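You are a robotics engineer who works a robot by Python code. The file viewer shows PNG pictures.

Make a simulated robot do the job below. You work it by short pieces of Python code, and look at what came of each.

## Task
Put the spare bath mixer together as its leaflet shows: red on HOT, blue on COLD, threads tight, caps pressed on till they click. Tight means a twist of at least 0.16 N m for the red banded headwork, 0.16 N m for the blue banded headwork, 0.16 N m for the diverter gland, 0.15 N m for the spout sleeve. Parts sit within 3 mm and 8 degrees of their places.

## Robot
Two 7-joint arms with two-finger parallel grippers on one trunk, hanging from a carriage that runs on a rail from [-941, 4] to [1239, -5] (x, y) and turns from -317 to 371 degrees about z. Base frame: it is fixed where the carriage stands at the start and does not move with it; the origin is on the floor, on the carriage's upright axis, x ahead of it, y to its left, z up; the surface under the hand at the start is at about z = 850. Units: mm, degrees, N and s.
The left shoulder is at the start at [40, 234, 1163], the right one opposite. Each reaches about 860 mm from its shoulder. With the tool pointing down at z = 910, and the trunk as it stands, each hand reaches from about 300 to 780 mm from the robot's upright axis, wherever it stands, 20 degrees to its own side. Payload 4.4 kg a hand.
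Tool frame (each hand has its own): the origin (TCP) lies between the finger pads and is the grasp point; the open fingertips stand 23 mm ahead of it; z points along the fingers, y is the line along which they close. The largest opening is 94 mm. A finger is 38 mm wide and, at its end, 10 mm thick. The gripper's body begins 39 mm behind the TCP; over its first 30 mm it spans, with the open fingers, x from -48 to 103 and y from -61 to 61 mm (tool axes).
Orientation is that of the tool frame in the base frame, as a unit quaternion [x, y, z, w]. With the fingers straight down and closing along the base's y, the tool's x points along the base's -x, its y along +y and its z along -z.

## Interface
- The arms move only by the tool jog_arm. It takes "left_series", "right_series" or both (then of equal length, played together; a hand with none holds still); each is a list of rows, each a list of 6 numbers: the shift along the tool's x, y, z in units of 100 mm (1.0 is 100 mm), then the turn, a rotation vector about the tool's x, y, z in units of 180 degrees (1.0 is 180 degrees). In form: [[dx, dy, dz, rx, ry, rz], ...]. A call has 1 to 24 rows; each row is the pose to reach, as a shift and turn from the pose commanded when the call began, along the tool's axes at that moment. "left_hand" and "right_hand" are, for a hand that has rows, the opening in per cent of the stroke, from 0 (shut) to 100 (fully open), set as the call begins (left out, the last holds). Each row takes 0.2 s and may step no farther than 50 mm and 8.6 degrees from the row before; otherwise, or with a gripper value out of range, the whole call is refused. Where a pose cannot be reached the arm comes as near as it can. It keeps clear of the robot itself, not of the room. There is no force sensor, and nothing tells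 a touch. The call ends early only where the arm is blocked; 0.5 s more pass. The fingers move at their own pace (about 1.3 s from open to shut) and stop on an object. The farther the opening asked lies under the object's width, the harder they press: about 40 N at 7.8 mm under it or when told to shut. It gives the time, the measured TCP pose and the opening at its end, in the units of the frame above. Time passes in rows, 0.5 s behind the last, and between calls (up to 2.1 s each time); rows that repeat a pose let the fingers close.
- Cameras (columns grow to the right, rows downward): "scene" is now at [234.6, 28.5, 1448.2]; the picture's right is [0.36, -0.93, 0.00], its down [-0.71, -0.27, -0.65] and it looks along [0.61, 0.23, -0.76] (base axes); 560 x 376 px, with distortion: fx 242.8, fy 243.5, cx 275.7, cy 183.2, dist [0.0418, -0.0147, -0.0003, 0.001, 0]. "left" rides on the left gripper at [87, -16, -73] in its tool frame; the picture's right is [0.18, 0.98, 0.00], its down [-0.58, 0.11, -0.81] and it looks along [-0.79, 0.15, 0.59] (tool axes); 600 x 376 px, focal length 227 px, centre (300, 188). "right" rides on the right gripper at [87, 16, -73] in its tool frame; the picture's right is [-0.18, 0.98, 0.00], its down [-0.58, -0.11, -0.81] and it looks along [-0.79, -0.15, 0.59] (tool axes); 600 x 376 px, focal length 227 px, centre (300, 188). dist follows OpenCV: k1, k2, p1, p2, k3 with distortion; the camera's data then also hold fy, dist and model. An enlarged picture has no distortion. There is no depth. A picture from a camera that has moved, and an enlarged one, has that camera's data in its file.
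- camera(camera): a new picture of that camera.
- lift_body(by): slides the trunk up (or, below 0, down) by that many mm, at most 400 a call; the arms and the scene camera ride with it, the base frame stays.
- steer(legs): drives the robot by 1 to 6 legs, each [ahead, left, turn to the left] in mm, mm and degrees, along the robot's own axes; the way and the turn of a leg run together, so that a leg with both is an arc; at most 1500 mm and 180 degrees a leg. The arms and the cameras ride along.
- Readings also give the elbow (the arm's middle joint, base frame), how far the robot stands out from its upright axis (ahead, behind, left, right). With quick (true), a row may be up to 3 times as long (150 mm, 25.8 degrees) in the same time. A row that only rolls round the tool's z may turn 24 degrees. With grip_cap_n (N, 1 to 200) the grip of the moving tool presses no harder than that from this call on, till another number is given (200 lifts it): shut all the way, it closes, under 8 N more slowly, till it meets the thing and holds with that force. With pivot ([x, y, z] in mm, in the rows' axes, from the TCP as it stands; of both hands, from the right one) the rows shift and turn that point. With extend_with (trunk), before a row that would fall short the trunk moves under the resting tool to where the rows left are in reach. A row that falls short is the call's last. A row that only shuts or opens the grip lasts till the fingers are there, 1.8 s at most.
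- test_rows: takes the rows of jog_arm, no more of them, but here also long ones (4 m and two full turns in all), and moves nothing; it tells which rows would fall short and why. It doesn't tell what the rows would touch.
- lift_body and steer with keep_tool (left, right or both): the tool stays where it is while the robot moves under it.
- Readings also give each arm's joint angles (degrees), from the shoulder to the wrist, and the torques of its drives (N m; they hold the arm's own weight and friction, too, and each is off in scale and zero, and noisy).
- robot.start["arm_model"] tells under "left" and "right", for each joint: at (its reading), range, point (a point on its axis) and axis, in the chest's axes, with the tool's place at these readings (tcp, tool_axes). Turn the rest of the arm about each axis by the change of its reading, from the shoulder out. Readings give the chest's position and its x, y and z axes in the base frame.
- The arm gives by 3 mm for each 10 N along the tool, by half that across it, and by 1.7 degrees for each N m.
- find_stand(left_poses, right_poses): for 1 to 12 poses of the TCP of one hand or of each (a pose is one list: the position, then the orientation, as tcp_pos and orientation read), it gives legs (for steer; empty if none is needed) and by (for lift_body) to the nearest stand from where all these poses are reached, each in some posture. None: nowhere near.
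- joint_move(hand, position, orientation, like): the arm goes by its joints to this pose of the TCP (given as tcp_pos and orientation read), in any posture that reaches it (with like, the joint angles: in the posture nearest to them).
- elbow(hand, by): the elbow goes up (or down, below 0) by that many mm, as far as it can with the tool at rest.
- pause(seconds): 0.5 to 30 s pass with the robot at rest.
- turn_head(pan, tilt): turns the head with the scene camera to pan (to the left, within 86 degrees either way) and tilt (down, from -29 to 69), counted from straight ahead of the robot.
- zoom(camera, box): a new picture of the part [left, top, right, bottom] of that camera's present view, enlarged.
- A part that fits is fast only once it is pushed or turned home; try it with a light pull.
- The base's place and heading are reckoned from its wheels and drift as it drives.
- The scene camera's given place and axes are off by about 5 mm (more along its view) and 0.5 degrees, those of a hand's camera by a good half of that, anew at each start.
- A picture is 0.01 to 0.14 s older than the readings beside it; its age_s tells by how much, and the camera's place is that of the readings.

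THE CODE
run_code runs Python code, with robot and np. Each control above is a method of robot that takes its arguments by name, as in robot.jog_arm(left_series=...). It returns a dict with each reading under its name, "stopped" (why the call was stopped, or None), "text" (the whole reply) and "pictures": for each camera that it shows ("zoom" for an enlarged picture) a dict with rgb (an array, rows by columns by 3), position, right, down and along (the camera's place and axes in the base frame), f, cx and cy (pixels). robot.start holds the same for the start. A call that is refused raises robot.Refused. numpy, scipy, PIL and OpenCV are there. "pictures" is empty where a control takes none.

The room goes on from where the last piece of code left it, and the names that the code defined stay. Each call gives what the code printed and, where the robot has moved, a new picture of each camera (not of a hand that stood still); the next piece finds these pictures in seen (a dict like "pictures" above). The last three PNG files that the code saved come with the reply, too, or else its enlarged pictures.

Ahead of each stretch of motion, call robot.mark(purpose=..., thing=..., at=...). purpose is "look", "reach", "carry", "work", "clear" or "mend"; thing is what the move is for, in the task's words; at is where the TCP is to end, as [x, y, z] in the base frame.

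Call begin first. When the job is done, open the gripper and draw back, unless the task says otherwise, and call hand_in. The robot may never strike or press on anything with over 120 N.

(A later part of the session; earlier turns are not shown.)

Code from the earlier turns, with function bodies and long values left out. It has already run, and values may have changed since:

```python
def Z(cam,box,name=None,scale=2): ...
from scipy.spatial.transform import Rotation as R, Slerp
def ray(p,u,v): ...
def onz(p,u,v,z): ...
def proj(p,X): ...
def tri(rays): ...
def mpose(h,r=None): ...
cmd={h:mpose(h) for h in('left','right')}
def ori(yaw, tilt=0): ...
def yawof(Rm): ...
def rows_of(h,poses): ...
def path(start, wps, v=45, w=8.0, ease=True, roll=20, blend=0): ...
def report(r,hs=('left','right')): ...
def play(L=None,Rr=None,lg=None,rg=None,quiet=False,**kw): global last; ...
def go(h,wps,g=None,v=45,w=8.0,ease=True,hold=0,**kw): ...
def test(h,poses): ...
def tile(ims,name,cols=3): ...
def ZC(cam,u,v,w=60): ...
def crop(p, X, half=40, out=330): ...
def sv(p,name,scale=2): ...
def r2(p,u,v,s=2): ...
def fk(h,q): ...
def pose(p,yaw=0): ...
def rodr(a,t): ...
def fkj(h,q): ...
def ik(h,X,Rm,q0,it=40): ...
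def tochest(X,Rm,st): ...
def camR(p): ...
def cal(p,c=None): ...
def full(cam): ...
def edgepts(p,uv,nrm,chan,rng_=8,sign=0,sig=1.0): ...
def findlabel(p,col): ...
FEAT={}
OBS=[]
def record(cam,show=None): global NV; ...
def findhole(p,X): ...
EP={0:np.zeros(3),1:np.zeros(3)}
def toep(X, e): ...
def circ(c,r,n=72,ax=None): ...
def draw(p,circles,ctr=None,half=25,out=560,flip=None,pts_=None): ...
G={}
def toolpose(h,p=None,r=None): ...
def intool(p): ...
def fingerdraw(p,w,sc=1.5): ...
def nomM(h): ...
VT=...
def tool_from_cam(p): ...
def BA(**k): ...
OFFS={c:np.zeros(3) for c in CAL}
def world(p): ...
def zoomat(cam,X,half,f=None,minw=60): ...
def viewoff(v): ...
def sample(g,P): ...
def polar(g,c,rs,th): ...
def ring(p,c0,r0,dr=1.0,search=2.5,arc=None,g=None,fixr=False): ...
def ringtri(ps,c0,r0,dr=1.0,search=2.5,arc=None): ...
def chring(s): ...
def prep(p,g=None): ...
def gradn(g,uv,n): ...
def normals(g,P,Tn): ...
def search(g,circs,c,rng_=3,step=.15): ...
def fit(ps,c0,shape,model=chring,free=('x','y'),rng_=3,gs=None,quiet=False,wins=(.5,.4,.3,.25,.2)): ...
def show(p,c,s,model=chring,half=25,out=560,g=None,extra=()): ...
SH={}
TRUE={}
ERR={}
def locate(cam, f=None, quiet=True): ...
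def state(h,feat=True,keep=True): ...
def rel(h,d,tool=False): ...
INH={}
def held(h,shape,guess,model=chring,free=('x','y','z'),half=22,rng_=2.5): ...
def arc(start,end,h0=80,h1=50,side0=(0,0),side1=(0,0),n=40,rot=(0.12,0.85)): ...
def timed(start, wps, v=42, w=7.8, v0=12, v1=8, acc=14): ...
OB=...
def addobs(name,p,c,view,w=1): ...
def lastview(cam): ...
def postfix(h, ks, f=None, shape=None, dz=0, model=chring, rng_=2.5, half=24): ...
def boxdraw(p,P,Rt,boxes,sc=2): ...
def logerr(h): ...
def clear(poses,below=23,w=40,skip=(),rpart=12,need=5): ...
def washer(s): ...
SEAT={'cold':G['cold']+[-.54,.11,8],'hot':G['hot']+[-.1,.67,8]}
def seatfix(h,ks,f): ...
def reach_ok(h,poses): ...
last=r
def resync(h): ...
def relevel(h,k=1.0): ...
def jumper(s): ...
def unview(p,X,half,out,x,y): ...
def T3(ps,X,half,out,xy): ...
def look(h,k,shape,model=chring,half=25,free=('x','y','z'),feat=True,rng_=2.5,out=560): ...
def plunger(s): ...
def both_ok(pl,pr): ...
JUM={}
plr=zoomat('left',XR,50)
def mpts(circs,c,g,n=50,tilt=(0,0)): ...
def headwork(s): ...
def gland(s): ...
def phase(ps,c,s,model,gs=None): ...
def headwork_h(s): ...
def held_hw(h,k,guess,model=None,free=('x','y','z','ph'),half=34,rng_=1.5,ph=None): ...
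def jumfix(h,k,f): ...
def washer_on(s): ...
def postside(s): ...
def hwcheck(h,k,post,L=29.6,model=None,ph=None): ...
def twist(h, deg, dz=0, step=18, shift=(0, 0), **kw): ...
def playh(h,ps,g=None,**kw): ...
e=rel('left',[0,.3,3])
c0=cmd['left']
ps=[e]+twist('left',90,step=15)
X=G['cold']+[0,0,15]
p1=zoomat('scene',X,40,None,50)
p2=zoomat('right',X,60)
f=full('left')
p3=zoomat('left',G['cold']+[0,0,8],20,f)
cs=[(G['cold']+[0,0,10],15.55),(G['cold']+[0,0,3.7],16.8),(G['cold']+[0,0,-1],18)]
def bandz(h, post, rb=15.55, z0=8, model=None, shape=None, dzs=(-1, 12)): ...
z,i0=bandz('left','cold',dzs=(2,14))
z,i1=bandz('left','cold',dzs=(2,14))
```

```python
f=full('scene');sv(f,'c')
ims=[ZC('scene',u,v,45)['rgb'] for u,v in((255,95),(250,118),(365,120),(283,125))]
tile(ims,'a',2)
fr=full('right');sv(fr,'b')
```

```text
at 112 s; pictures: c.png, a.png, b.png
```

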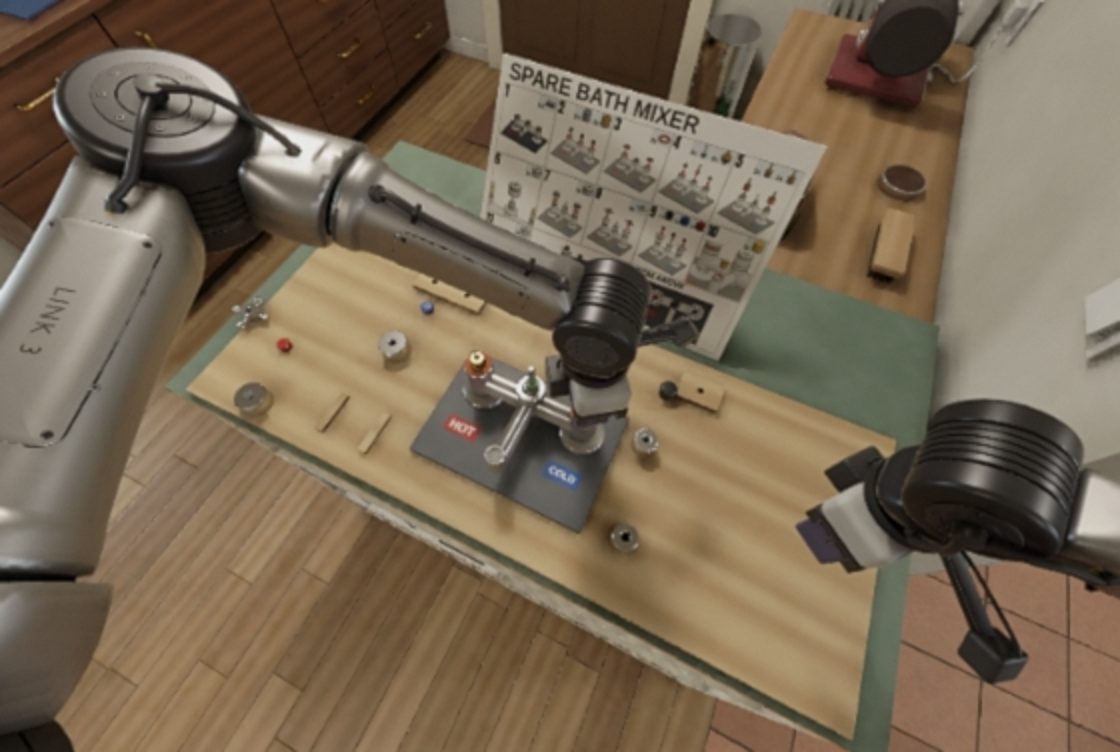

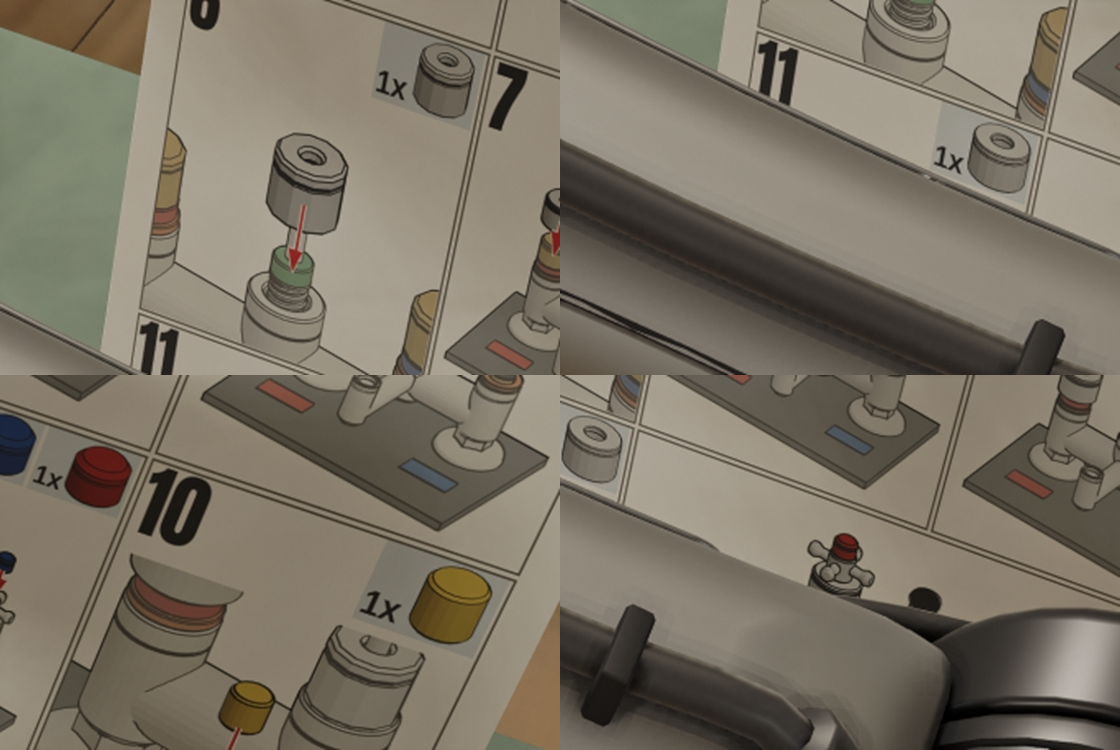

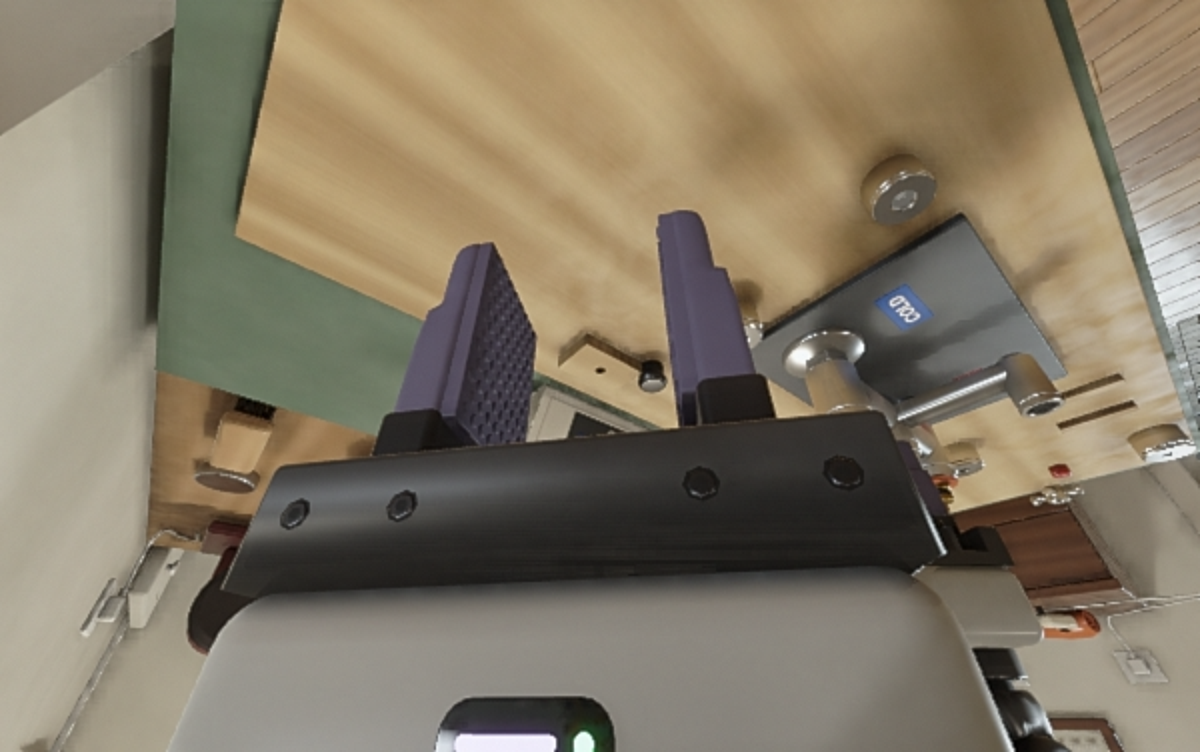

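```python
robot.mark(purpose='work',thing='blue banded headwork (light pull)',at=list(map(float,TRUE['left'][0])))
r=playh('left',[rel('left',[0,0,2.5]),rel('left',[0,0,5])])
state('left');z,i1=bandz('left','cold',dzs=(2,16));tile([i1,held_hw('left','hw',INH['left'])],'a',2)
```

```text
left t 112.5 pos [690.   91.6 986.4] yaw 125.5 dev [ 0.35  0.49 -3.09] [-0.2   0.11  0.49] grip 31.1 q [94.6, 28.7, -111.6, 110.6, 87.1, -70.3, -153.4] tq [19.62, -0.25, 9.3, 0.36, -0.02, -0.67, -0.01]
left true [689.33  91.02 986.54] true-cmd [-0.32 -0.09 -2.95] rot [-0.16  0.07  0.44] | cam [-0.11 -0.51 -2.18] tcp [ 0.35  0.49 -3.09] feat 2
lower edge over post top 8.80 score 0.95 post off [ 0.21 -0.62]
  fit [689.91  90.35 982.61] {'ph': 6.258} q [0.81]
left held at [ 0.42 -0.17  4.69]
at 112 s; pictures: scene, a.png
```

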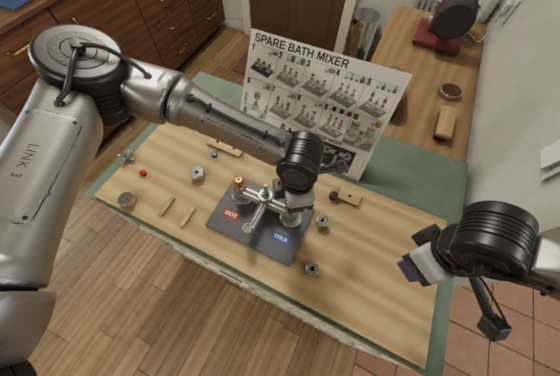

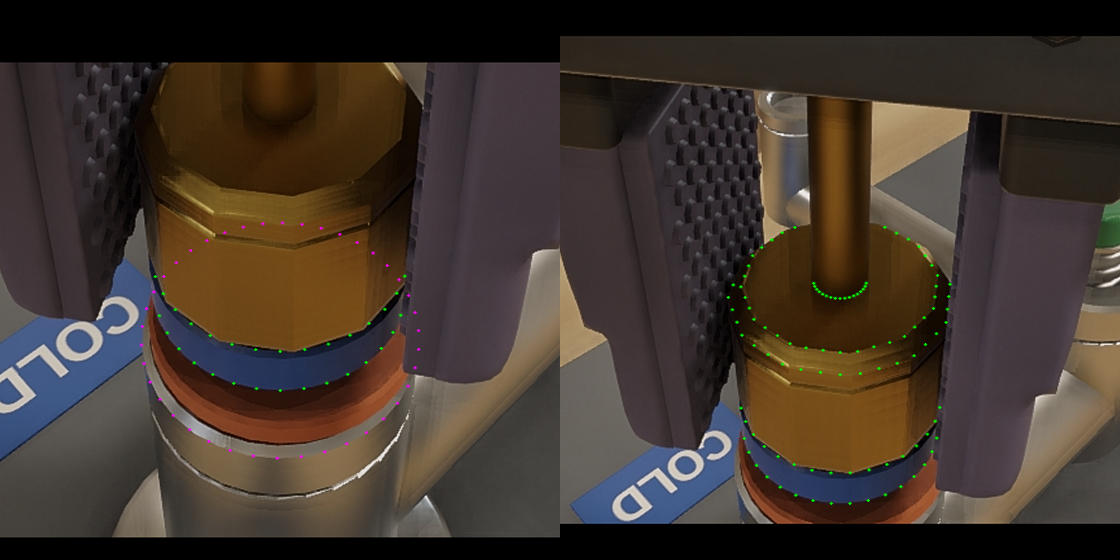

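```python
def chain(h,*parts):
    # parts are functions of the pose reached so far
    c0=cmd[h];out=[]
    for f in parts:
        ps=f();out+=ps;cmd[h]=ps[-1]
    cmd[h]=c0;return out
def restroke(h,back,fwd,wopen,cap,lift=0.0,feed=1.0,step=18):
    playh(h,chain(h,lambda:[rel(h,[0,0,lift])]*2,lambda:twist(h,-back,step=23)),g=wopen,quiet=True)
    playh(h,[cmd[h]]*3,g=0,grip_cap_n=cap,quiet=True);print('regrip',last[h+'_grip_width'],'q7',last[h+'_joint angles'][6])
    return playh(h,chain(h,lambda:[rel(h,[0,0,-feed])],lambda:twist(h,fwd,step=step)))
robot.mark(purpose='work',thing='blue banded headwork',at=list(map(float,TRUE['left'][0])))
r=playh('left',[rel('left',[0,.5,-3])],quiet=True)
r=restroke('left',315,320,42,14,lift=0,feed=1.5)
state('left');z,i1=bandz('left','cold',dzs=(2,14));tile([i1,held_hw('left','hw',INH['left'],ph=None)],'a',2)
```

```text
regrip 31.9 q7 160.8
left t 123.3 pos [688.9  93.  982.9] yaw 119.8 dev [-0.75  1.39 -2.09] [ 0.11  0.2  -0.16] grip 31.9 q [94.3, 28.5, -112.0, 110.5, 86.7, -70.1, -158.8] tq [19.24, -0.59, 9.5, -0.33, -0.25, -0.22, 0.03]
left true [688.57  93.17 983.18] true-cmd [-1.08  1.56 -1.81] rot [ 0.12  0.19 -0.08] | cam [ 0.74  1.26 -1.55] tcp [-0.75  1.39 -2.09] feat 2
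lower edge over post top 7.35 score 0.95 post off [0.52 0.12]
  fit [691.48  91.24 980.3 ] {'ph': -12.007} q [0.84]
left held at [ 1.97 -0.13  3.13]
at 123 s; pictures: scene, left, a.png
```

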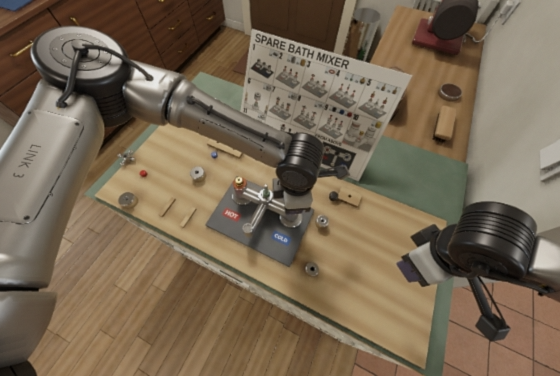

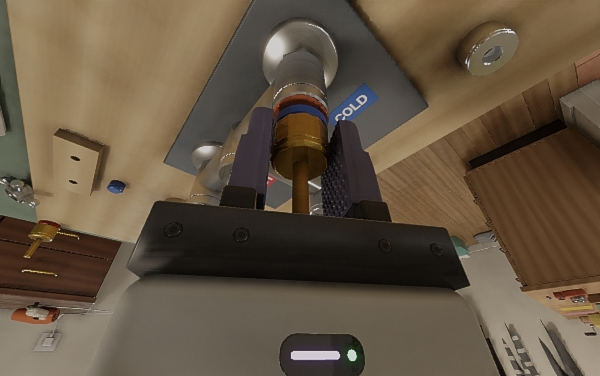

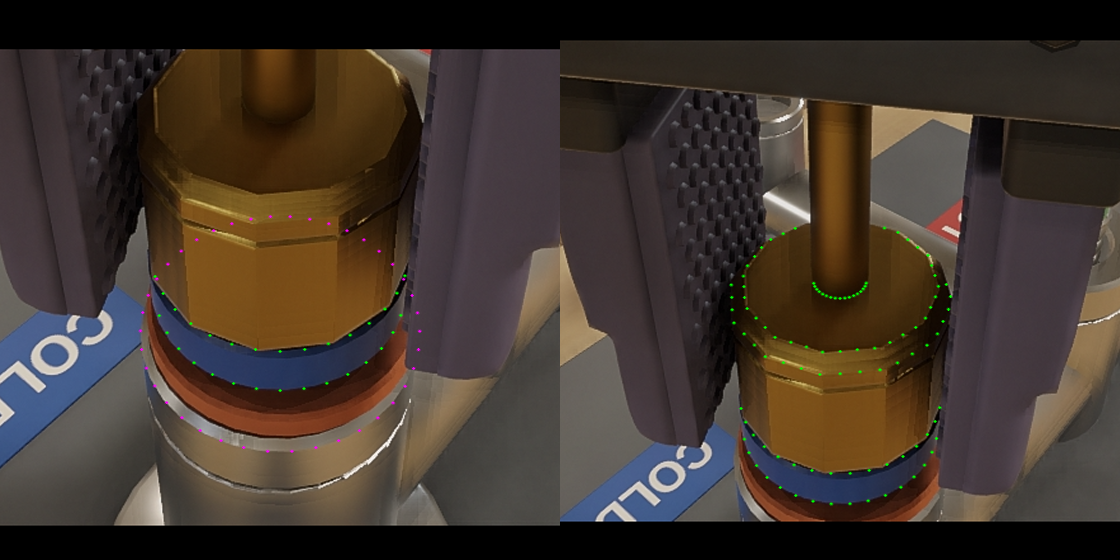

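```python
robot.mark(purpose='work',thing='blue banded headwork',at=list(map(float,TRUE['left'][0])))
r=restroke('left',318,321,42,14,lift=0,feed=1.5,step=22)
state('left');z,i1=bandz('left','cold',dzs=(2,14));tile([i1,held_hw('left','hw',INH['left'],rng_=2.5)],'a',2)
```

```text
regrip 31.5 q7 158.7
left t 133.3 pos [689.3  92.9 981.8] yaw 117.1 dev [-0.35  1.29 -1.69] [0.14 0.45 0.07] grip 31.5 q [94.2, 28.5, -112.1, 110.2, 86.9, -70.0, -161.9] tq [17.64, -0.81, 8.8, -1.47, -0.71, 0.22, -0.09]
left true [687.69  93.49 982.55] true-cmd [-1.96  1.88 -0.94] rot [ 0.09  0.43 -0.15] | cam [-0.56  1.7  -0.37] tcp [-0.35  1.29 -1.69] feat 2
lower edge over post top 6.10 score 0.95 post off [-0.42  0.08]
  fit [690.29  91.2  979.64] {'ph': 26.953} q [0.78]
left held at [ 2.44 -0.14  3.47]
at 133 s; pictures: scene, a.png
```

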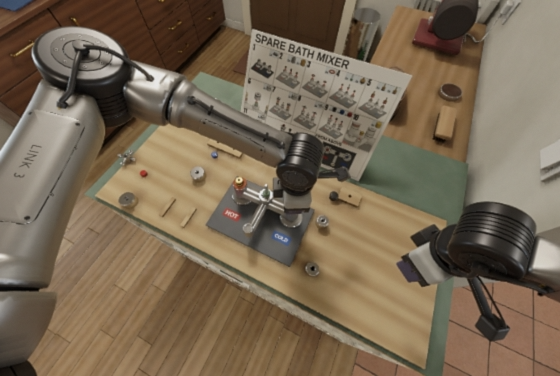

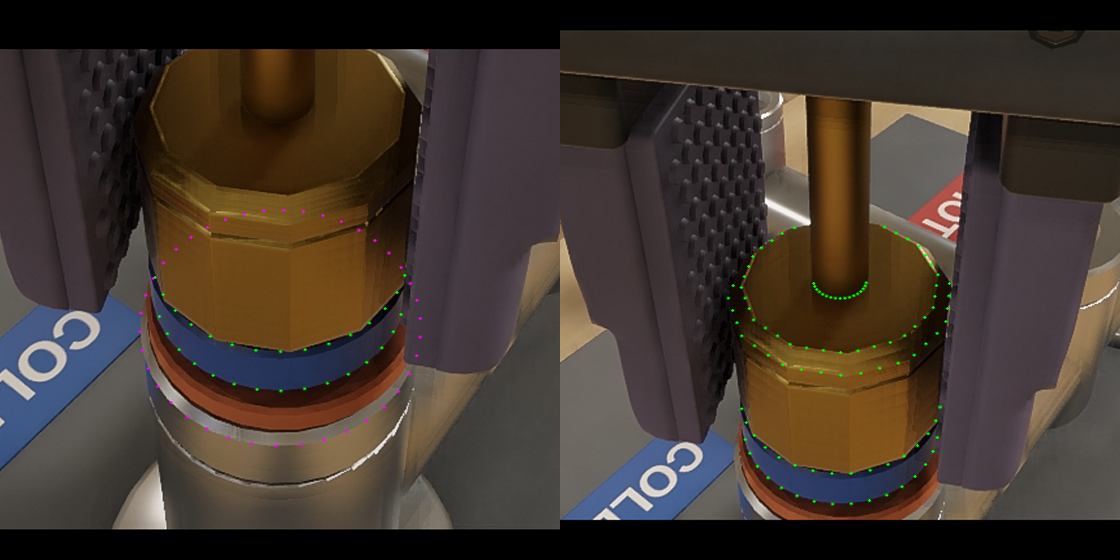

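```python
def restroke(h,back,fwd,wopen,cap,shift=(0,0,0),feed=1.0,step=22):
    playh(h,chain(h,lambda:[cmd[h],rel(h,shift)],lambda:twist(h,-back,step=23)),g=wopen,quiet=True)
    playh(h,[cmd[h]]*2,g=0,grip_cap_n=cap,quiet=True);print('regrip',last[h+'_grip_width'],'q7',last[h+'_joint angles'][6],last[h+'_tcp_pos'])
    if fwd: return playh(h,chain(h,lambda:[rel(h,[0,0,-feed])],lambda:twist(h,fwd,step=step)))
robot.mark(purpose='work',thing='blue banded headwork',at=list(map(float,TRUE['left'][0])))
r=restroke('left',324,324,42,14,shift=(.3,-1.7,.5),feed=1.5)
state('left');z,i1=bandz('left','cold',dzs=(2,14));tile([i1,held_hw('left','hw',[1,0,4],rng_=2.5)],'a',2)
```

```text
regrip 31.6 q7 162.0 [689.0, 91.9, 982.9]
left t 143.2 pos [689.2  92.  981.1] yaw 117.2 dev [-0.75  2.09 -1.39] [0.34 0.33 0.23] grip 31.5 q [94.6, 28.2, -111.9, 110.3, 87.0, -70.4, -161.4] tq [18.06, -1.72, 9.33, -0.48, -0.5, 0.44, -0.08]
left true [689.08  92.4  981.53] true-cmd [-0.87  2.49 -0.96] rot [0.29 0.21 0.18] | cam [-0.1   2.34 -1.23] tcp [-0.75  2.09 -1.39] feat 2
lower edge over post top 4.70 score 0.97 post off [0.35 0.4 ]
  fit [690.29  91.67 977.15] {'ph': 32.098} q [0.79]
left held at [ 0.75 -0.13  4.11]
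at 143 s; pictures: scene, a.png
```

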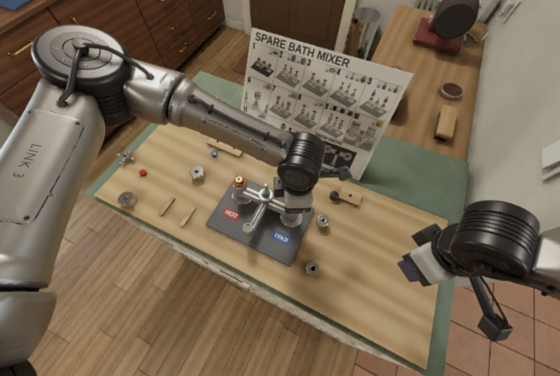

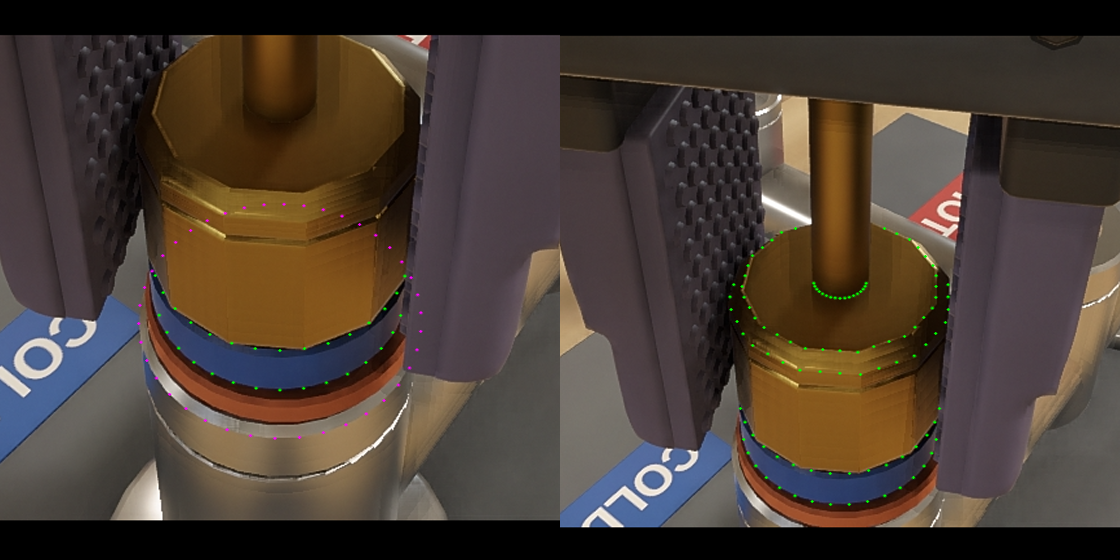

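```python
robot.mark(purpose='work',thing='blue banded headwork',at=list(map(float,TRUE['left'][0])))
r=restroke('left',324,140,42,14,shift=(.2,-.3,0),feed=1.0)
def tq(h): return last[h+'_joint torques'][6]
def lag(h): return float(np.degrees((cmd[h][1].inv()*mpose(h)[1]).as_rotvec())[2])
def tighten(h,step=24,lim=0.22,qmax=166,base=0.0):
    sg=-1 if h=='left' else 1
    while sg*(tq(h)-base)<lim and sg*last[h+'_joint angles'][6]+step<qmax:
        playh(h,twist(h,step,step=12),quiet=True);print('q7',last[h+'_joint angles'][6],'torque',tq(h),'lag %.2f'%lag(h),'grip',last[h+'_grip_width'])
tighten('left')
state('left');z,i1=bandz('left','cold',dzs=(2,14));tile([i1,held_hw('left','hw',[.5,0,4],rng_=2.5)],'a',2)
```

```text
regrip 31.9 q7 161.7 [689.5, 91.1, 981.6]
left t 151.9 pos [688.9  92.8 981.3] yaw -58.7 dev [-1.25  3.19 -0.19] [0.17 0.3  0.33] grip 31.9 q [91.4, 29.4, -108.1, 110.4, 85.1, -73.3, 22.4] tq [17.89, -2.33, 9.58, -0.11, -0.22, 0.69, -0.07]
q7 -1.4 torque -0.14 lag -0.29 grip 31.5
q7 -25.4 torque -0.14 lag -0.33 grip 31.8
q7 -49.6 torque -0.21 lag -0.18 grip 31.4
q7 -73.3 torque -0.22 lag -0.29 grip 31.0
left true [688.61  91.45 980.7 ] true-cmd [-1.54  1.84 -0.79] rot [0.07 0.3  0.34] | cam [-1.11  2.59 -1.08] tcp [-1.15  2.29 -1.39] feat 1
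lower edge over post top 3.95 score 0.94 post off [ 0.44 -0.32]
  fit [690.56  93.15 977.  ] {'ph': 24.797} q [0.75]
left held at [ 1.8 -0.2  3.4]
at 156 s; pictures: scene, left, a.png
```

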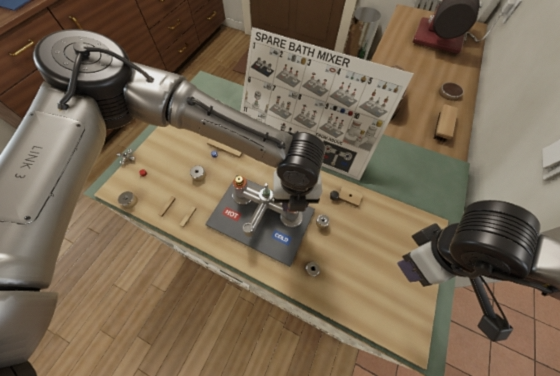

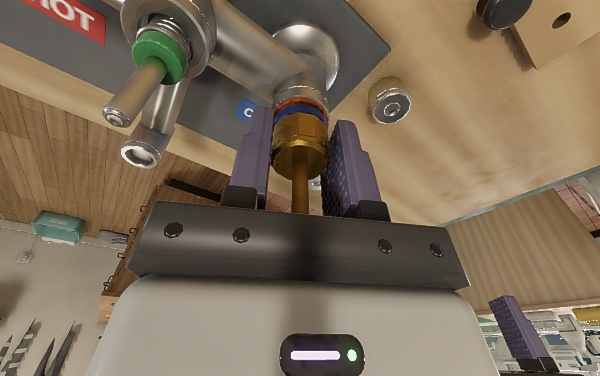

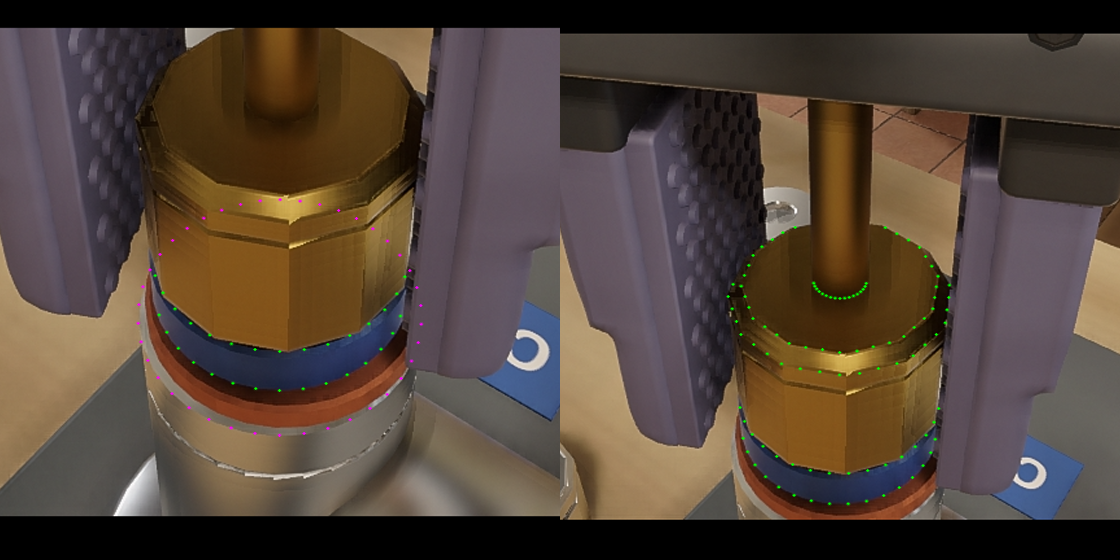

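```python
robot.mark(purpose='work',thing='blue banded headwork',at=list(map(float,TRUE['left'][0])))
playh('left',[cmd['left']]*2,grip_cap_n=32,quiet=True);print(last['left_grip_width'],tq('left'))
def phase_now(h,k,model=None):
    f=full(h);P,Rt=tool_from_cam(f);o=OFFS[h];OFFS[h]=np.zeros(3);X=P+Rt.apply(INH[h]);p=zoomat(h,X,30,f);OFFS[h]=o
    m=model or headwork_h;g=prep(p);s=dict(SH[k]);s['ph']=0;X=search(g,[c[:3] for c in m(s)],X,1.5);s['ph']=phase(None,X,s,m,[g]);c,s=fit([p],X,s,m,free=('x','y','z','ph'),rng_=0,quiet=True)
    return s['ph']%30,yawof(Rt)
print('flat, yaw',phase_now('left','hw'))
for i in range(5):
    playh('left',twist('left',10,step=5),quiet=True);print('q7',last['left_joint angles'][6],'torque',tq('left'),'lag %.2f'%lag('left'),'grip',last['left_grip_width'],'flat, yaw',np.round(phase_now('left','hw'),1))
    if tq('left')<-.38: break
tile([held_hw('left','hw',INH['left'],rng_=2.5)],'a',1)
```

```text
30.7 -0.07
flat, yaw (24.04630820807992, np.float64(-154.7349522908844))
q7 -82.9 torque -0.49 lag -0.87 grip 30.7 flat, yaw [  15.5 -164.1]
  fit [691.25  92.66 976.45] {'ph': 15.155} q [0.8]
left held at [ 1.47 -0.16  3.47]
at 157 s; pictures: scene, left, a.png
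```

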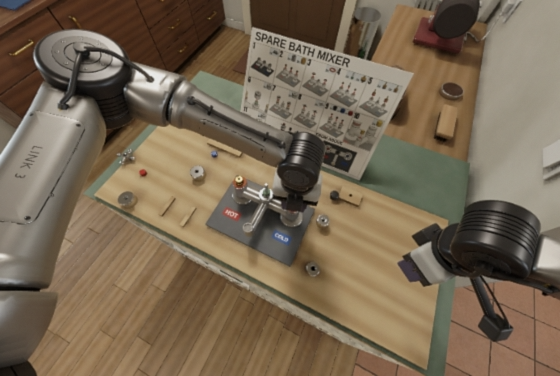

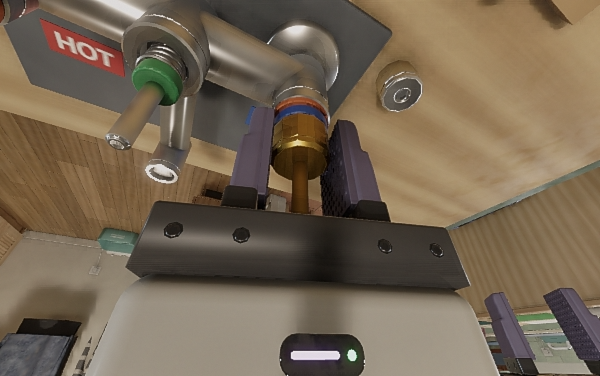

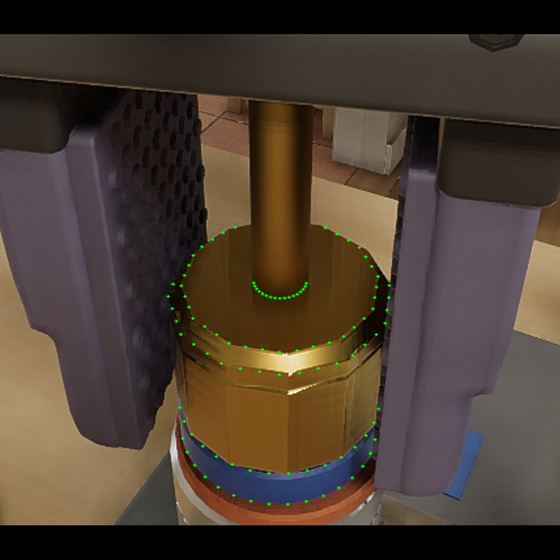

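```python
OB['cold']=[*G['cold'][:2],18,976];OB['csp']=[*G['cold'][:2],4,1010]
def yawpath(start,wps_pos,dyaw,t0=0.0,t1=1.0,**kw):
    # rows along the places, with a pure roll of dyaw (to the left) spread over the part t0..t1 of the rows
    ps=timed(start,[(p,start[1]) for p in wps_pos],**kw);n=len(ps)
    u=np.clip(((np.arange(n)+1)/n-t0)/(t1-t0),0,1);u=0.5*u+0.5*(u*u*(3-2*u))
    return [(p,R.from_euler('z',dyaw*k,degrees=True)*start[1]) for (p,_),k in zip(ps,u)]
y0=yawof(cmd['left'][1]);print(y0)
s1=rel('left',[0,0,50]);tL=np.array([776,620,985.])
wp=[s1[0]]+[p for p,_ in arc(s1,(tL,s1[1]),45,70)]
pl=[cmd['left']]*2+yawpath(cmd['left'],wp,76.6-y0,.15,1.0,v=44,v0=8,acc=12,v1=12)
print(len(pl),max(np.degrees((a[1].inv()*b[1]).magnitude()) for a,b in zip(pl[:-1],pl[1:])))
clear(pl[6:],23,44,need=8,rpart=0);assert reach_ok('left',pl)
robot.mark(purpose='reach',thing='red banded headwork',at=list(map(float,tL)))
try: r=play(L=pl,lg=46)
except robot.Refused as e: print('refused',e)
```

```text
-164.99999999999997
19 20.86146852651153
clearance (33.4, 'rod', 'fing', 0.0) of 13
left hand would fall short: row 15, 16, 17, 18, 19 (row 15: joint 7 at its end (1 is at the shoulder); short by 20.0 mm and 149.0 degrees; another posture of the arm reaches the last pose; with extend_with the robot looks for a place from which the rows are in reach)
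Traceback (most recent call last):
  File "code87", line 13, in <module>
    clear(pl[6:],23,44,need=8,rpart=0);assert reach_ok('left',pl)
                                              ~~~~~~~~^^^^^^^^^^^
AssertionError
at 157 s; pictures: scene
```

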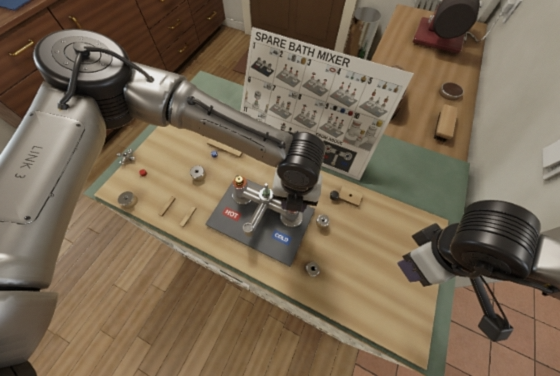

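```python
def rows_un(h,poses):
    rows=np.array(rows_of(h,poses));prev=np.zeros(3)
    for r_ in rows:
        v=r_[3:];n=np.linalg.norm(v)
        if n>1e-6:
            alt=v-2*v/n
            if np.linalg.norm(alt-prev)<np.linalg.norm(v-prev): r_[3:]=alt
        prev=r_[3:].copy()
    return [list(map(float,r_)) for r_ in rows]
def sub(ps,n=None):
    n=n or len(ps);a=ps+[ps[-1]]*(n-len(ps));return [a[i] for i in np.unique(np.linspace(0,n-1,min(n,24)).round().astype(int))]
def reach_ok(h,poses):
    r=robot.test_rows(**{h+'_series':rows_un(h,sub(poses))})
    if 'fall short' in r['text']: print(r['text']);return False
    return True
def both_ok(pl,pr):
    n=max(len(pl),len(pr));a=sub(pl,n);b=sub(pr,n)
    r=robot.test_rows(left_series=rows_un('left',a),right_series=rows_un('right',b))
    print(r['text'],'| least gap',round(min(np.linalg.norm((x[0]-y[0])[:2]) for x,y in zip(a,b))),len(pl),len(pr));return 'fall short' not in r['text']
assert reach_ok('left',pl)
robot.mark(purpose='reach',thing='red banded headwork',at=list(map(float,tL)))
try: r=play(L=pl,lg=46)
except robot.Refused as e: print('refused',e)
```

```text
refused row 6 steps farther than a row can; nothing moved
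at 157 s; pictures: scene
```

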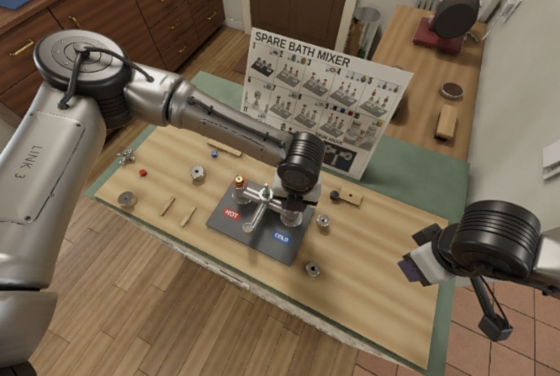

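```python
def yawpath(start,wps_pos,dyaw,skip=0,**kw):
    v=kw.pop('v',44)
    while True:
        ps=timed(start,[(p,start[1]) for p in wps_pos],v=v,**kw);n=len(ps)-skip
        w=np.ones(max(n,1));w[0]=w[-1]=.5
        if abs(dyaw)/w.sum()<=8.3: break
        v*=0.96
    u=np.r_[np.zeros(skip),np.cumsum(w)/w.sum()]
    return [(p,R.from_euler('z',dyaw*k,degrees=True)*start[1]) for (p,_),k in zip(ps,u)]
pl=[cmd['left']]*2+yawpath(cmd['left'],wp,76.6-y0,1,v=44,v0=8,acc=12,v1=12)
clear(pl[6:],23,44,need=8,rpart=0);assert reach_ok('left',pl)
r=play(L=pl,lg=46)
record('scene');state('left');state('right')
p=zoomat('scene',G['cold']+[0,0,35],45,None,50);s=dict(SH['hw']);X=G['cold']+[0,0,3.9+29.6];s['ph']=phase([p],X,s,headwork);c,s=fit([p],X,s,headwork,free=('x','y','z','ph'),rng_=1);print(c-G['cold'])
tile([show(p,c,s,headwork,half=40)],'a',1)
```

```text
clearance (13.9, 'csp', 'fing', 0.0) of 28
left t 165.5 pos [775.6 620.5 983.1] yaw 76.8 dev [-0.4  0.5 -1.9] [0.   0.   0.16] grip 45.7 q [93.9, 62.1, -116.4, 58.3, 104.2, -71.6, 69.8] tq [15.87, -2.27, 7.04, -1.73, -0.05, 0.07, 0.02]
scene 70 [('cold', array([ 0.2,  0. , -0. ])), ('hot', array([ 0.1, -0.1,  0. ])), ('h0', array([-0.1, -0.1,  0. ])), ('h1', array([0. , 0.2, 0. ])), ('h2', array([0.1, 0.1, 0. ]))]
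left true [775.42 620.45 982.36] true-cmd [-0.58  0.45 -2.64] rot [-0.11 -0.    0.17] | cam [-0.76  0.41 -3.37] tcp [-0.4  0.5 -1.9] feat 0
right true [ 651.54 -175.33 1030.79] true-cmd [ 1.54 -0.33  0.79] rot [ 0.01  0.23 -0.03] | cam [ 1.71 -1.25  1.24] tcp [ 1.7 -0.4 -0.5] feat 5
  fit [687.35  91.68 980.24] {'ph': 16.78} q [0.68]
[-1.47 -0.37 38.15]
at 165 s; pictures: scene, left, a.png
```

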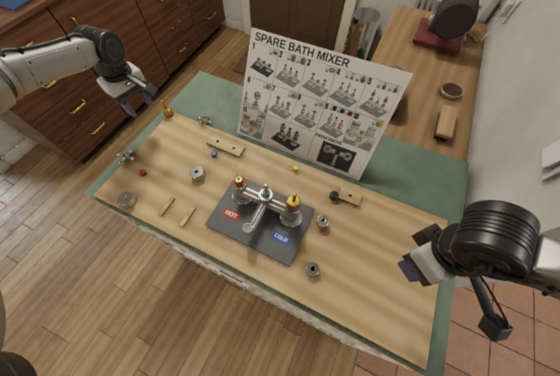

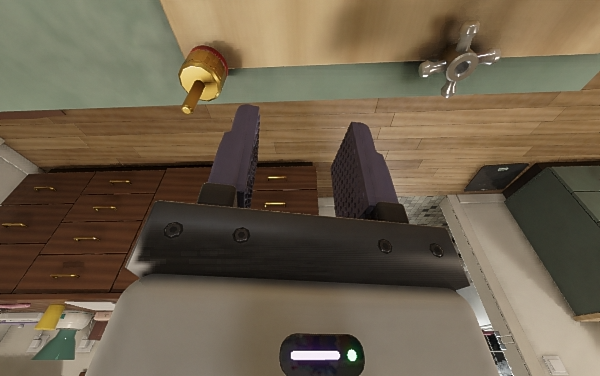

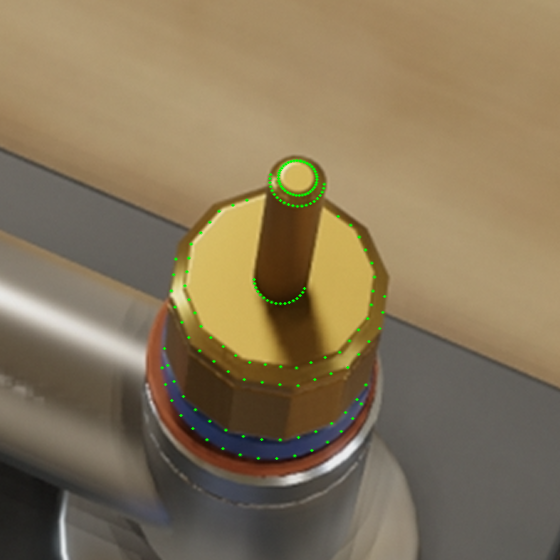

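```python
fs_=full('scene');OFFS['scene']=np.zeros(3);zs4={}
for k,hf in dict(shr1=30,shr2=30,handle1=38,handle2=38,redcap=20,bluecap=20,yellow=20,black=22,sleeve=25,redHW=45,gland=25).items(): zs4[k]=zoomat('scene',G[k]+[0,0,4 if k[:3] in('shr','han') else 0],hf,fs_,45)
zs4['spout']=zoomat('scene',G['spout'],20,fs_,45)
fl=full('left');zl2={k:zoomat('left',G[k],hf,fl) for k,hf in dict(redHW=45,handle2=38).items()}
fr=full('right');zr2={k:zoomat('right',G[k],hf,fr,40) for k,hf in dict(sleeve=25,black=22,spout=20).items()}
robot.mark(purpose='reach',thing='red banded headwork',at=[851,620,985])
r=robot.steer(legs=[[75,0,0]]);last=r;print(r['text'])
EPOCH=2;EP[2]=np.zeros(3);F_old={k:v.copy() for k,v in FEAT.items()}
record('scene')
for h in('left','right'):
    n=len(OBS);record(h)
    if len(OBS)>n: VT[OBS[-1]['view']]=np.array(last[h+'_tcp_pos'])
tile([zs4['shr1']['rgb']],'a',1)
```

```text
time: 166.8
left_tcp_pos: [848.1, 621.0, 982.9]
left_orientation: [-0.62, 0.784, 0.0, -0.001]
left_grip_width: 45.7
left_joint angles: [93.9, 62.1, -116.4, 58.2, 104.2, -71.8, 69.7]
left_joint torques: [15.72, -2.32, 6.93, -1.98, 0.08, -0.04, -0.13]
left_elbow: [541.8, 553.2, 1237.7]
right_tcp_pos: [723.7, -174.5, 1030.3]
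right_orientation: [-0.421, 0.907, 0.001, 0.0]
right_grip_width: 39.9
right_joint angles: [92.9, 46.4, -102.1, 124.4, -93.9, 80.5, -151.4]
right_joint torques: [18.12, -0.65, 7.44, -0.66, 0.07, -0.02, 0.07]
right_elbow: [627.7, -483.0, 1248.5]
trunk travel left (down, up): [-377.0, 393.0]
robot x, y, heading: [307.1, -2.7, 0.5]
stands out: [600.0, 94.0, 668.0, 557.0]
chest position: [307.0, -1.1, 1239.9]
chest axes: [[1.0, 0.0077, 0.0006], [-0.0077, 1.0, 0.0002], [-0.0006, -0.0002, 1.0]]
head pan, tilt: [25.0, 62.0]
scene 73 [('cold', array([ 0.2,  0. , -0. ])), ('hot', array([ 0.1, -0. ,  0. ])), ('h0', array([-0.1,  0. ,  0. ])), ('h1', array([-0. , -0.1,  0. ])), ('h2', array([-0.1, -0.1,  0. ]))]
left 74 []
right 75 [('cold', array([-0.6, -1.5, -0. ]))]
at 167 s; pictures: scene, right, left, a.png
```

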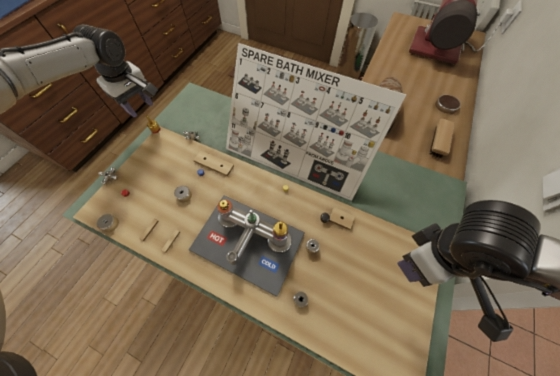

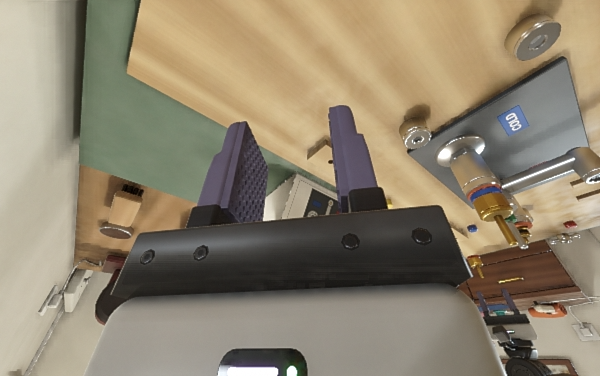

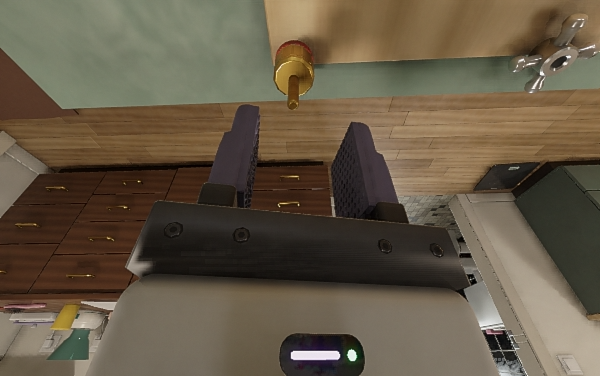

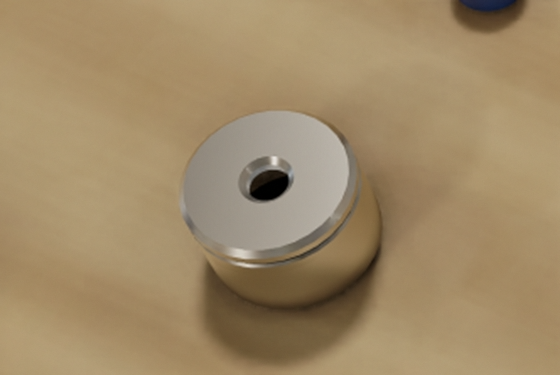

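```python
dx=np.array(full('scene')['position'])-fs_['position'];print(dx)
for h in cmd: cmd[h]=(cmd[h][0]+dx*[1,1,0],cmd[h][1])
f=state('left');state('right');p=zoomat('left',G['redHW']+[0,0,5],45,f)
s=dict(SH['hw'],ph=SH['redHW']['ph'])
G['redHW'],SH['redHW']=fit([p,zl2['redHW'],plr,zs4['redHW']],G['redHW'],s,headwork,free=('x','y','z','ph','tx','ty'),rng_=2)
c,s=fit([p],np.r_[G['redHW'][:2],890.5],SH['redHW'],headwork,free=('x','y','ph'),rng_=1.5);i0=show(p,c,s,headwork,half=45)
Rb=ori(60+s['ph']);tL=c+[0,0,23-17]-ERR['left']
pl=timed(cmd['left'],[(tL+[0,0,55],Rb),(tL,Rb)],v=24,v0=10,acc=8,v1=5)
assert reach_ok('left',pl)
robot.mark(purpose='reach',thing='red banded headwork',at=list(map(float,tL)))
r=play(L=pl)
tl,i1,pb=look('left','redHW',s,headwork,42,free=('x','y','z','ph'),rng_=2);tile([i0,i1],'a',2)
```

```text
[72.4 -0.3  0.1]
left true [848.48 620.5  983.01] true-cmd [ 0.08  0.8  -1.99] rot [-0.12 -0.01  0.1 ] | cam [ 0.45  0.29 -1.89] tcp [-0.3  1.3 -2.1] feat 0
right true [ 724.17 -174.88 1030.44] true-cmd [1.77 0.42 0.44] rot [ 0.14  0.15 -0.03] | cam [ 1.21 -0.49  0.06] tcp [1.3 0.8 0.3] feat 4
  fit [853.06 621.56 889.18] {'ph': 18.973, 'tx': -0.006, 'ty': 0.003} q [0.65, 0.85, 0.54, 0.42]
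  fit [853.34 620.79 890.5 ] {'ph': 17.394} q [0.78]
left t 168.4 pos [853.3 619.8 897.8] yaw 77.2 dev [ 0.03 -0.19 -0.69] [-0.07  0.09 -0.15] grip 45.7 q [81.0, 56.4, -113.1, 48.2, 107.7, -64.3, 65.6] tq [16.56, 2.39, 5.0, -2.1, -0.11, 0.05, 0.02]
left true [853.16 619.78 896.99] true-cmd [-0.11 -0.21 -1.51] rot [-0.01  0.16 -0.16] | cam [-0.24 -0.22 -2.32] tcp [ 0.03 -0.19 -0.69] feat 0
  fit [852.72 621.37 890.24] {'ph': 18.354} q [0.55]
redHW in tool [-1.45  0.77  6.75]
at 168 s; pictures: scene, left, a.png
```

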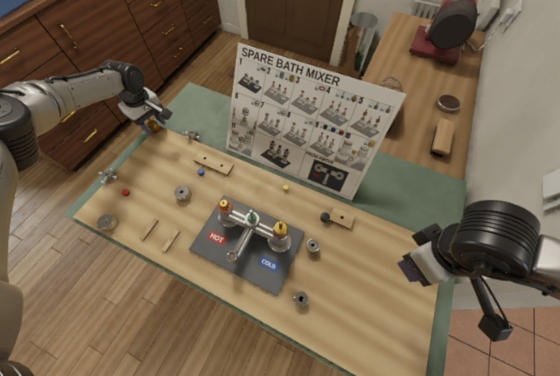

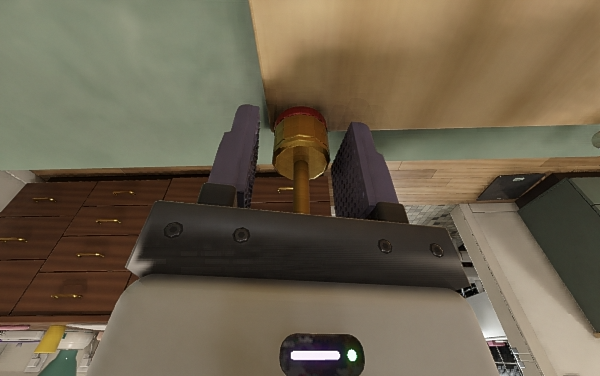

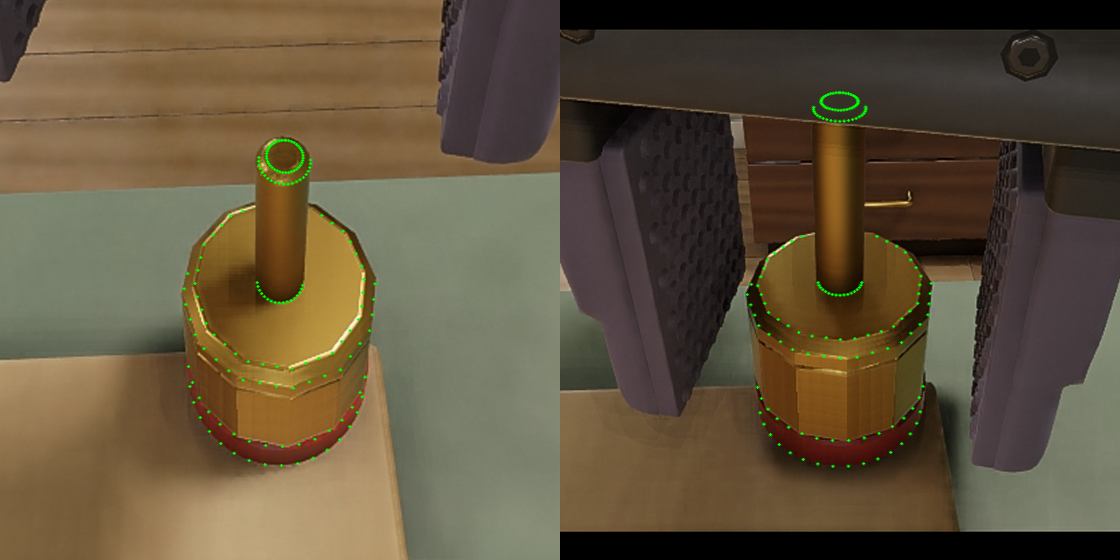

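```python
e=rel('left',[-1.0,.5,.6],True)
robot.mark(purpose='reach',thing='red banded headwork',at=list(map(float,e[0])))
r=play(L=[e]*5,lg=0,grip_cap_n=20)
i0=held_hw('left','hw',[0,0,6.1]);assert 30<r['left_grip_width']<32.5 and abs(INH['left'][0])<1.5
OB.pop('redHW');OB.pop('rsp')
st=(306,0.44,1240)
for yw in(80,85,90): print(yw,ik('left',*tochest(np.r_[G['hot'][:2],990],ori(yw),st),[92,50,-108,125,85,-75,150])[0])
```

```text
left t 169.5 pos [852.4 622.7 895.7] yaw 77.5 dev [-0.6   1.63 -2.19] [0.02 0.16 0.1 ] grip 31.4 q [80.8, 56.4, -113.0, 47.9, 107.8, -64.3, 65.5] tq [16.2, 2.27, 5.69, -2.38, -0.04, 0.09, 0.06]
  fit [852.5  620.68 889.97] {'ph': 17.492} q [0.85]
left held at [ 0.63 -0.21  5.15]
80 [  89.11   57.49 -105.88  129.81   78.79  -77.62  153.17]
85 [  87.86   57.67 -104.39  129.81   78.57  -78.38  158.01]
90 [  85.84   57.92 -101.99  129.81   78.22  -79.6   162.75]
at 170 s; pictures: scene, left, 880_zoom.png
```

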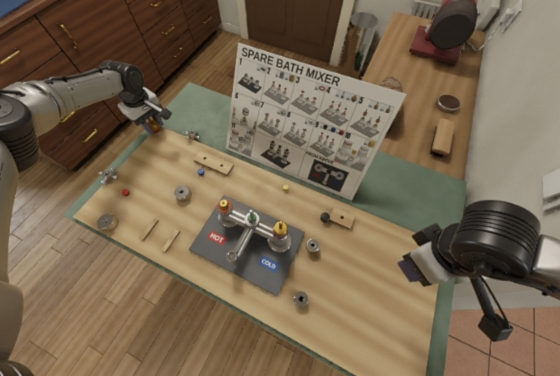

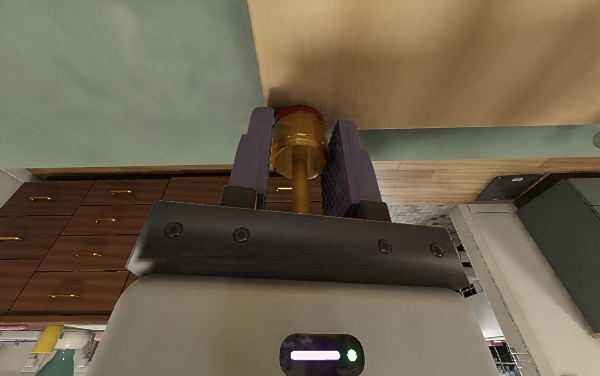

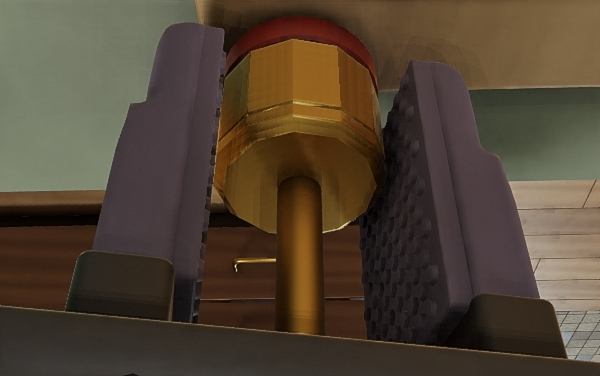

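```python
assert 30<last['left_grip_width']<32.5 and abs(INH['left'][0])<1.5
Rm=ori(80);tL=(JUM['hot']+SEAT['hot']+[0,0,10])/2+[0,0,3+INH['left'][2]+29.6]-Rm.apply(INH['left']*[1,1,0])-[-.5,1.5,0]
s1=rel('left',[0,0,25]);s2=(tL+[0,0,14],Rm)
pl=timed(cmd['left'],[s1]+arc(s1,s2,130,50)+[(tL,Rm)],v=36,v0=6,acc=8,v1=4)
clear(pl[1:-3],35.5,32,rpart=16,need=8);assert reach_ok('left',pl);print([(p[0]-tL).round(1) for p in pl[-5:]])
robot.mark(purpose='carry',thing='red banded headwork',at=list(map(float,tL)))
r=play(L=pl)
hwcheck('left','hw','hot');print(JUM['hot']-G['hot'],SEAT['hot']-G['hot'])
```

```text
clearance (21.0, 'hot', 'part', 14.0) of 15
[array([15.3, 35.6, 35.6]), array([ 5.2, 12.2, 27.9]), array([ 0.1,  0.2, 15.2]), array([0. , 0. , 3.8]), array([0., 0., 0.])]
left t 173.7 pos [690.  241.5 994.8] yaw 80.2 dev [-0.   -0.22 -2.82] [ 0.24 -0.1   0.18] grip 30.9 q [101.0, 55.5, -118.7, 130.1, 81.9, -71.2, 154.1] tq [13.76, -2.19, 7.43, 0.62, 0.02, -0.01, -0.03]
left true [689.06 242.61 995.18] true-cmd [-0.94  0.89 -2.43] rot [ 0.2  -0.02  0.09] | cam [ 0.94  1.99 -2.7 ] tcp [-0.   -0.22 -2.82] feat 6
  fit [691.06 243.2  989.5 ] {'ph': 19.88} q [0.76]
left held at [ 0.51 -0.2   5.4 ]
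post seen off [-0.    0.25] | bottom - post top [-0.27  0.41 18.31]
[ 0.4   0.87 18.  ] [-0.1   0.67  8.  ]
at 174 s; pictures: scene, left, a.png
```

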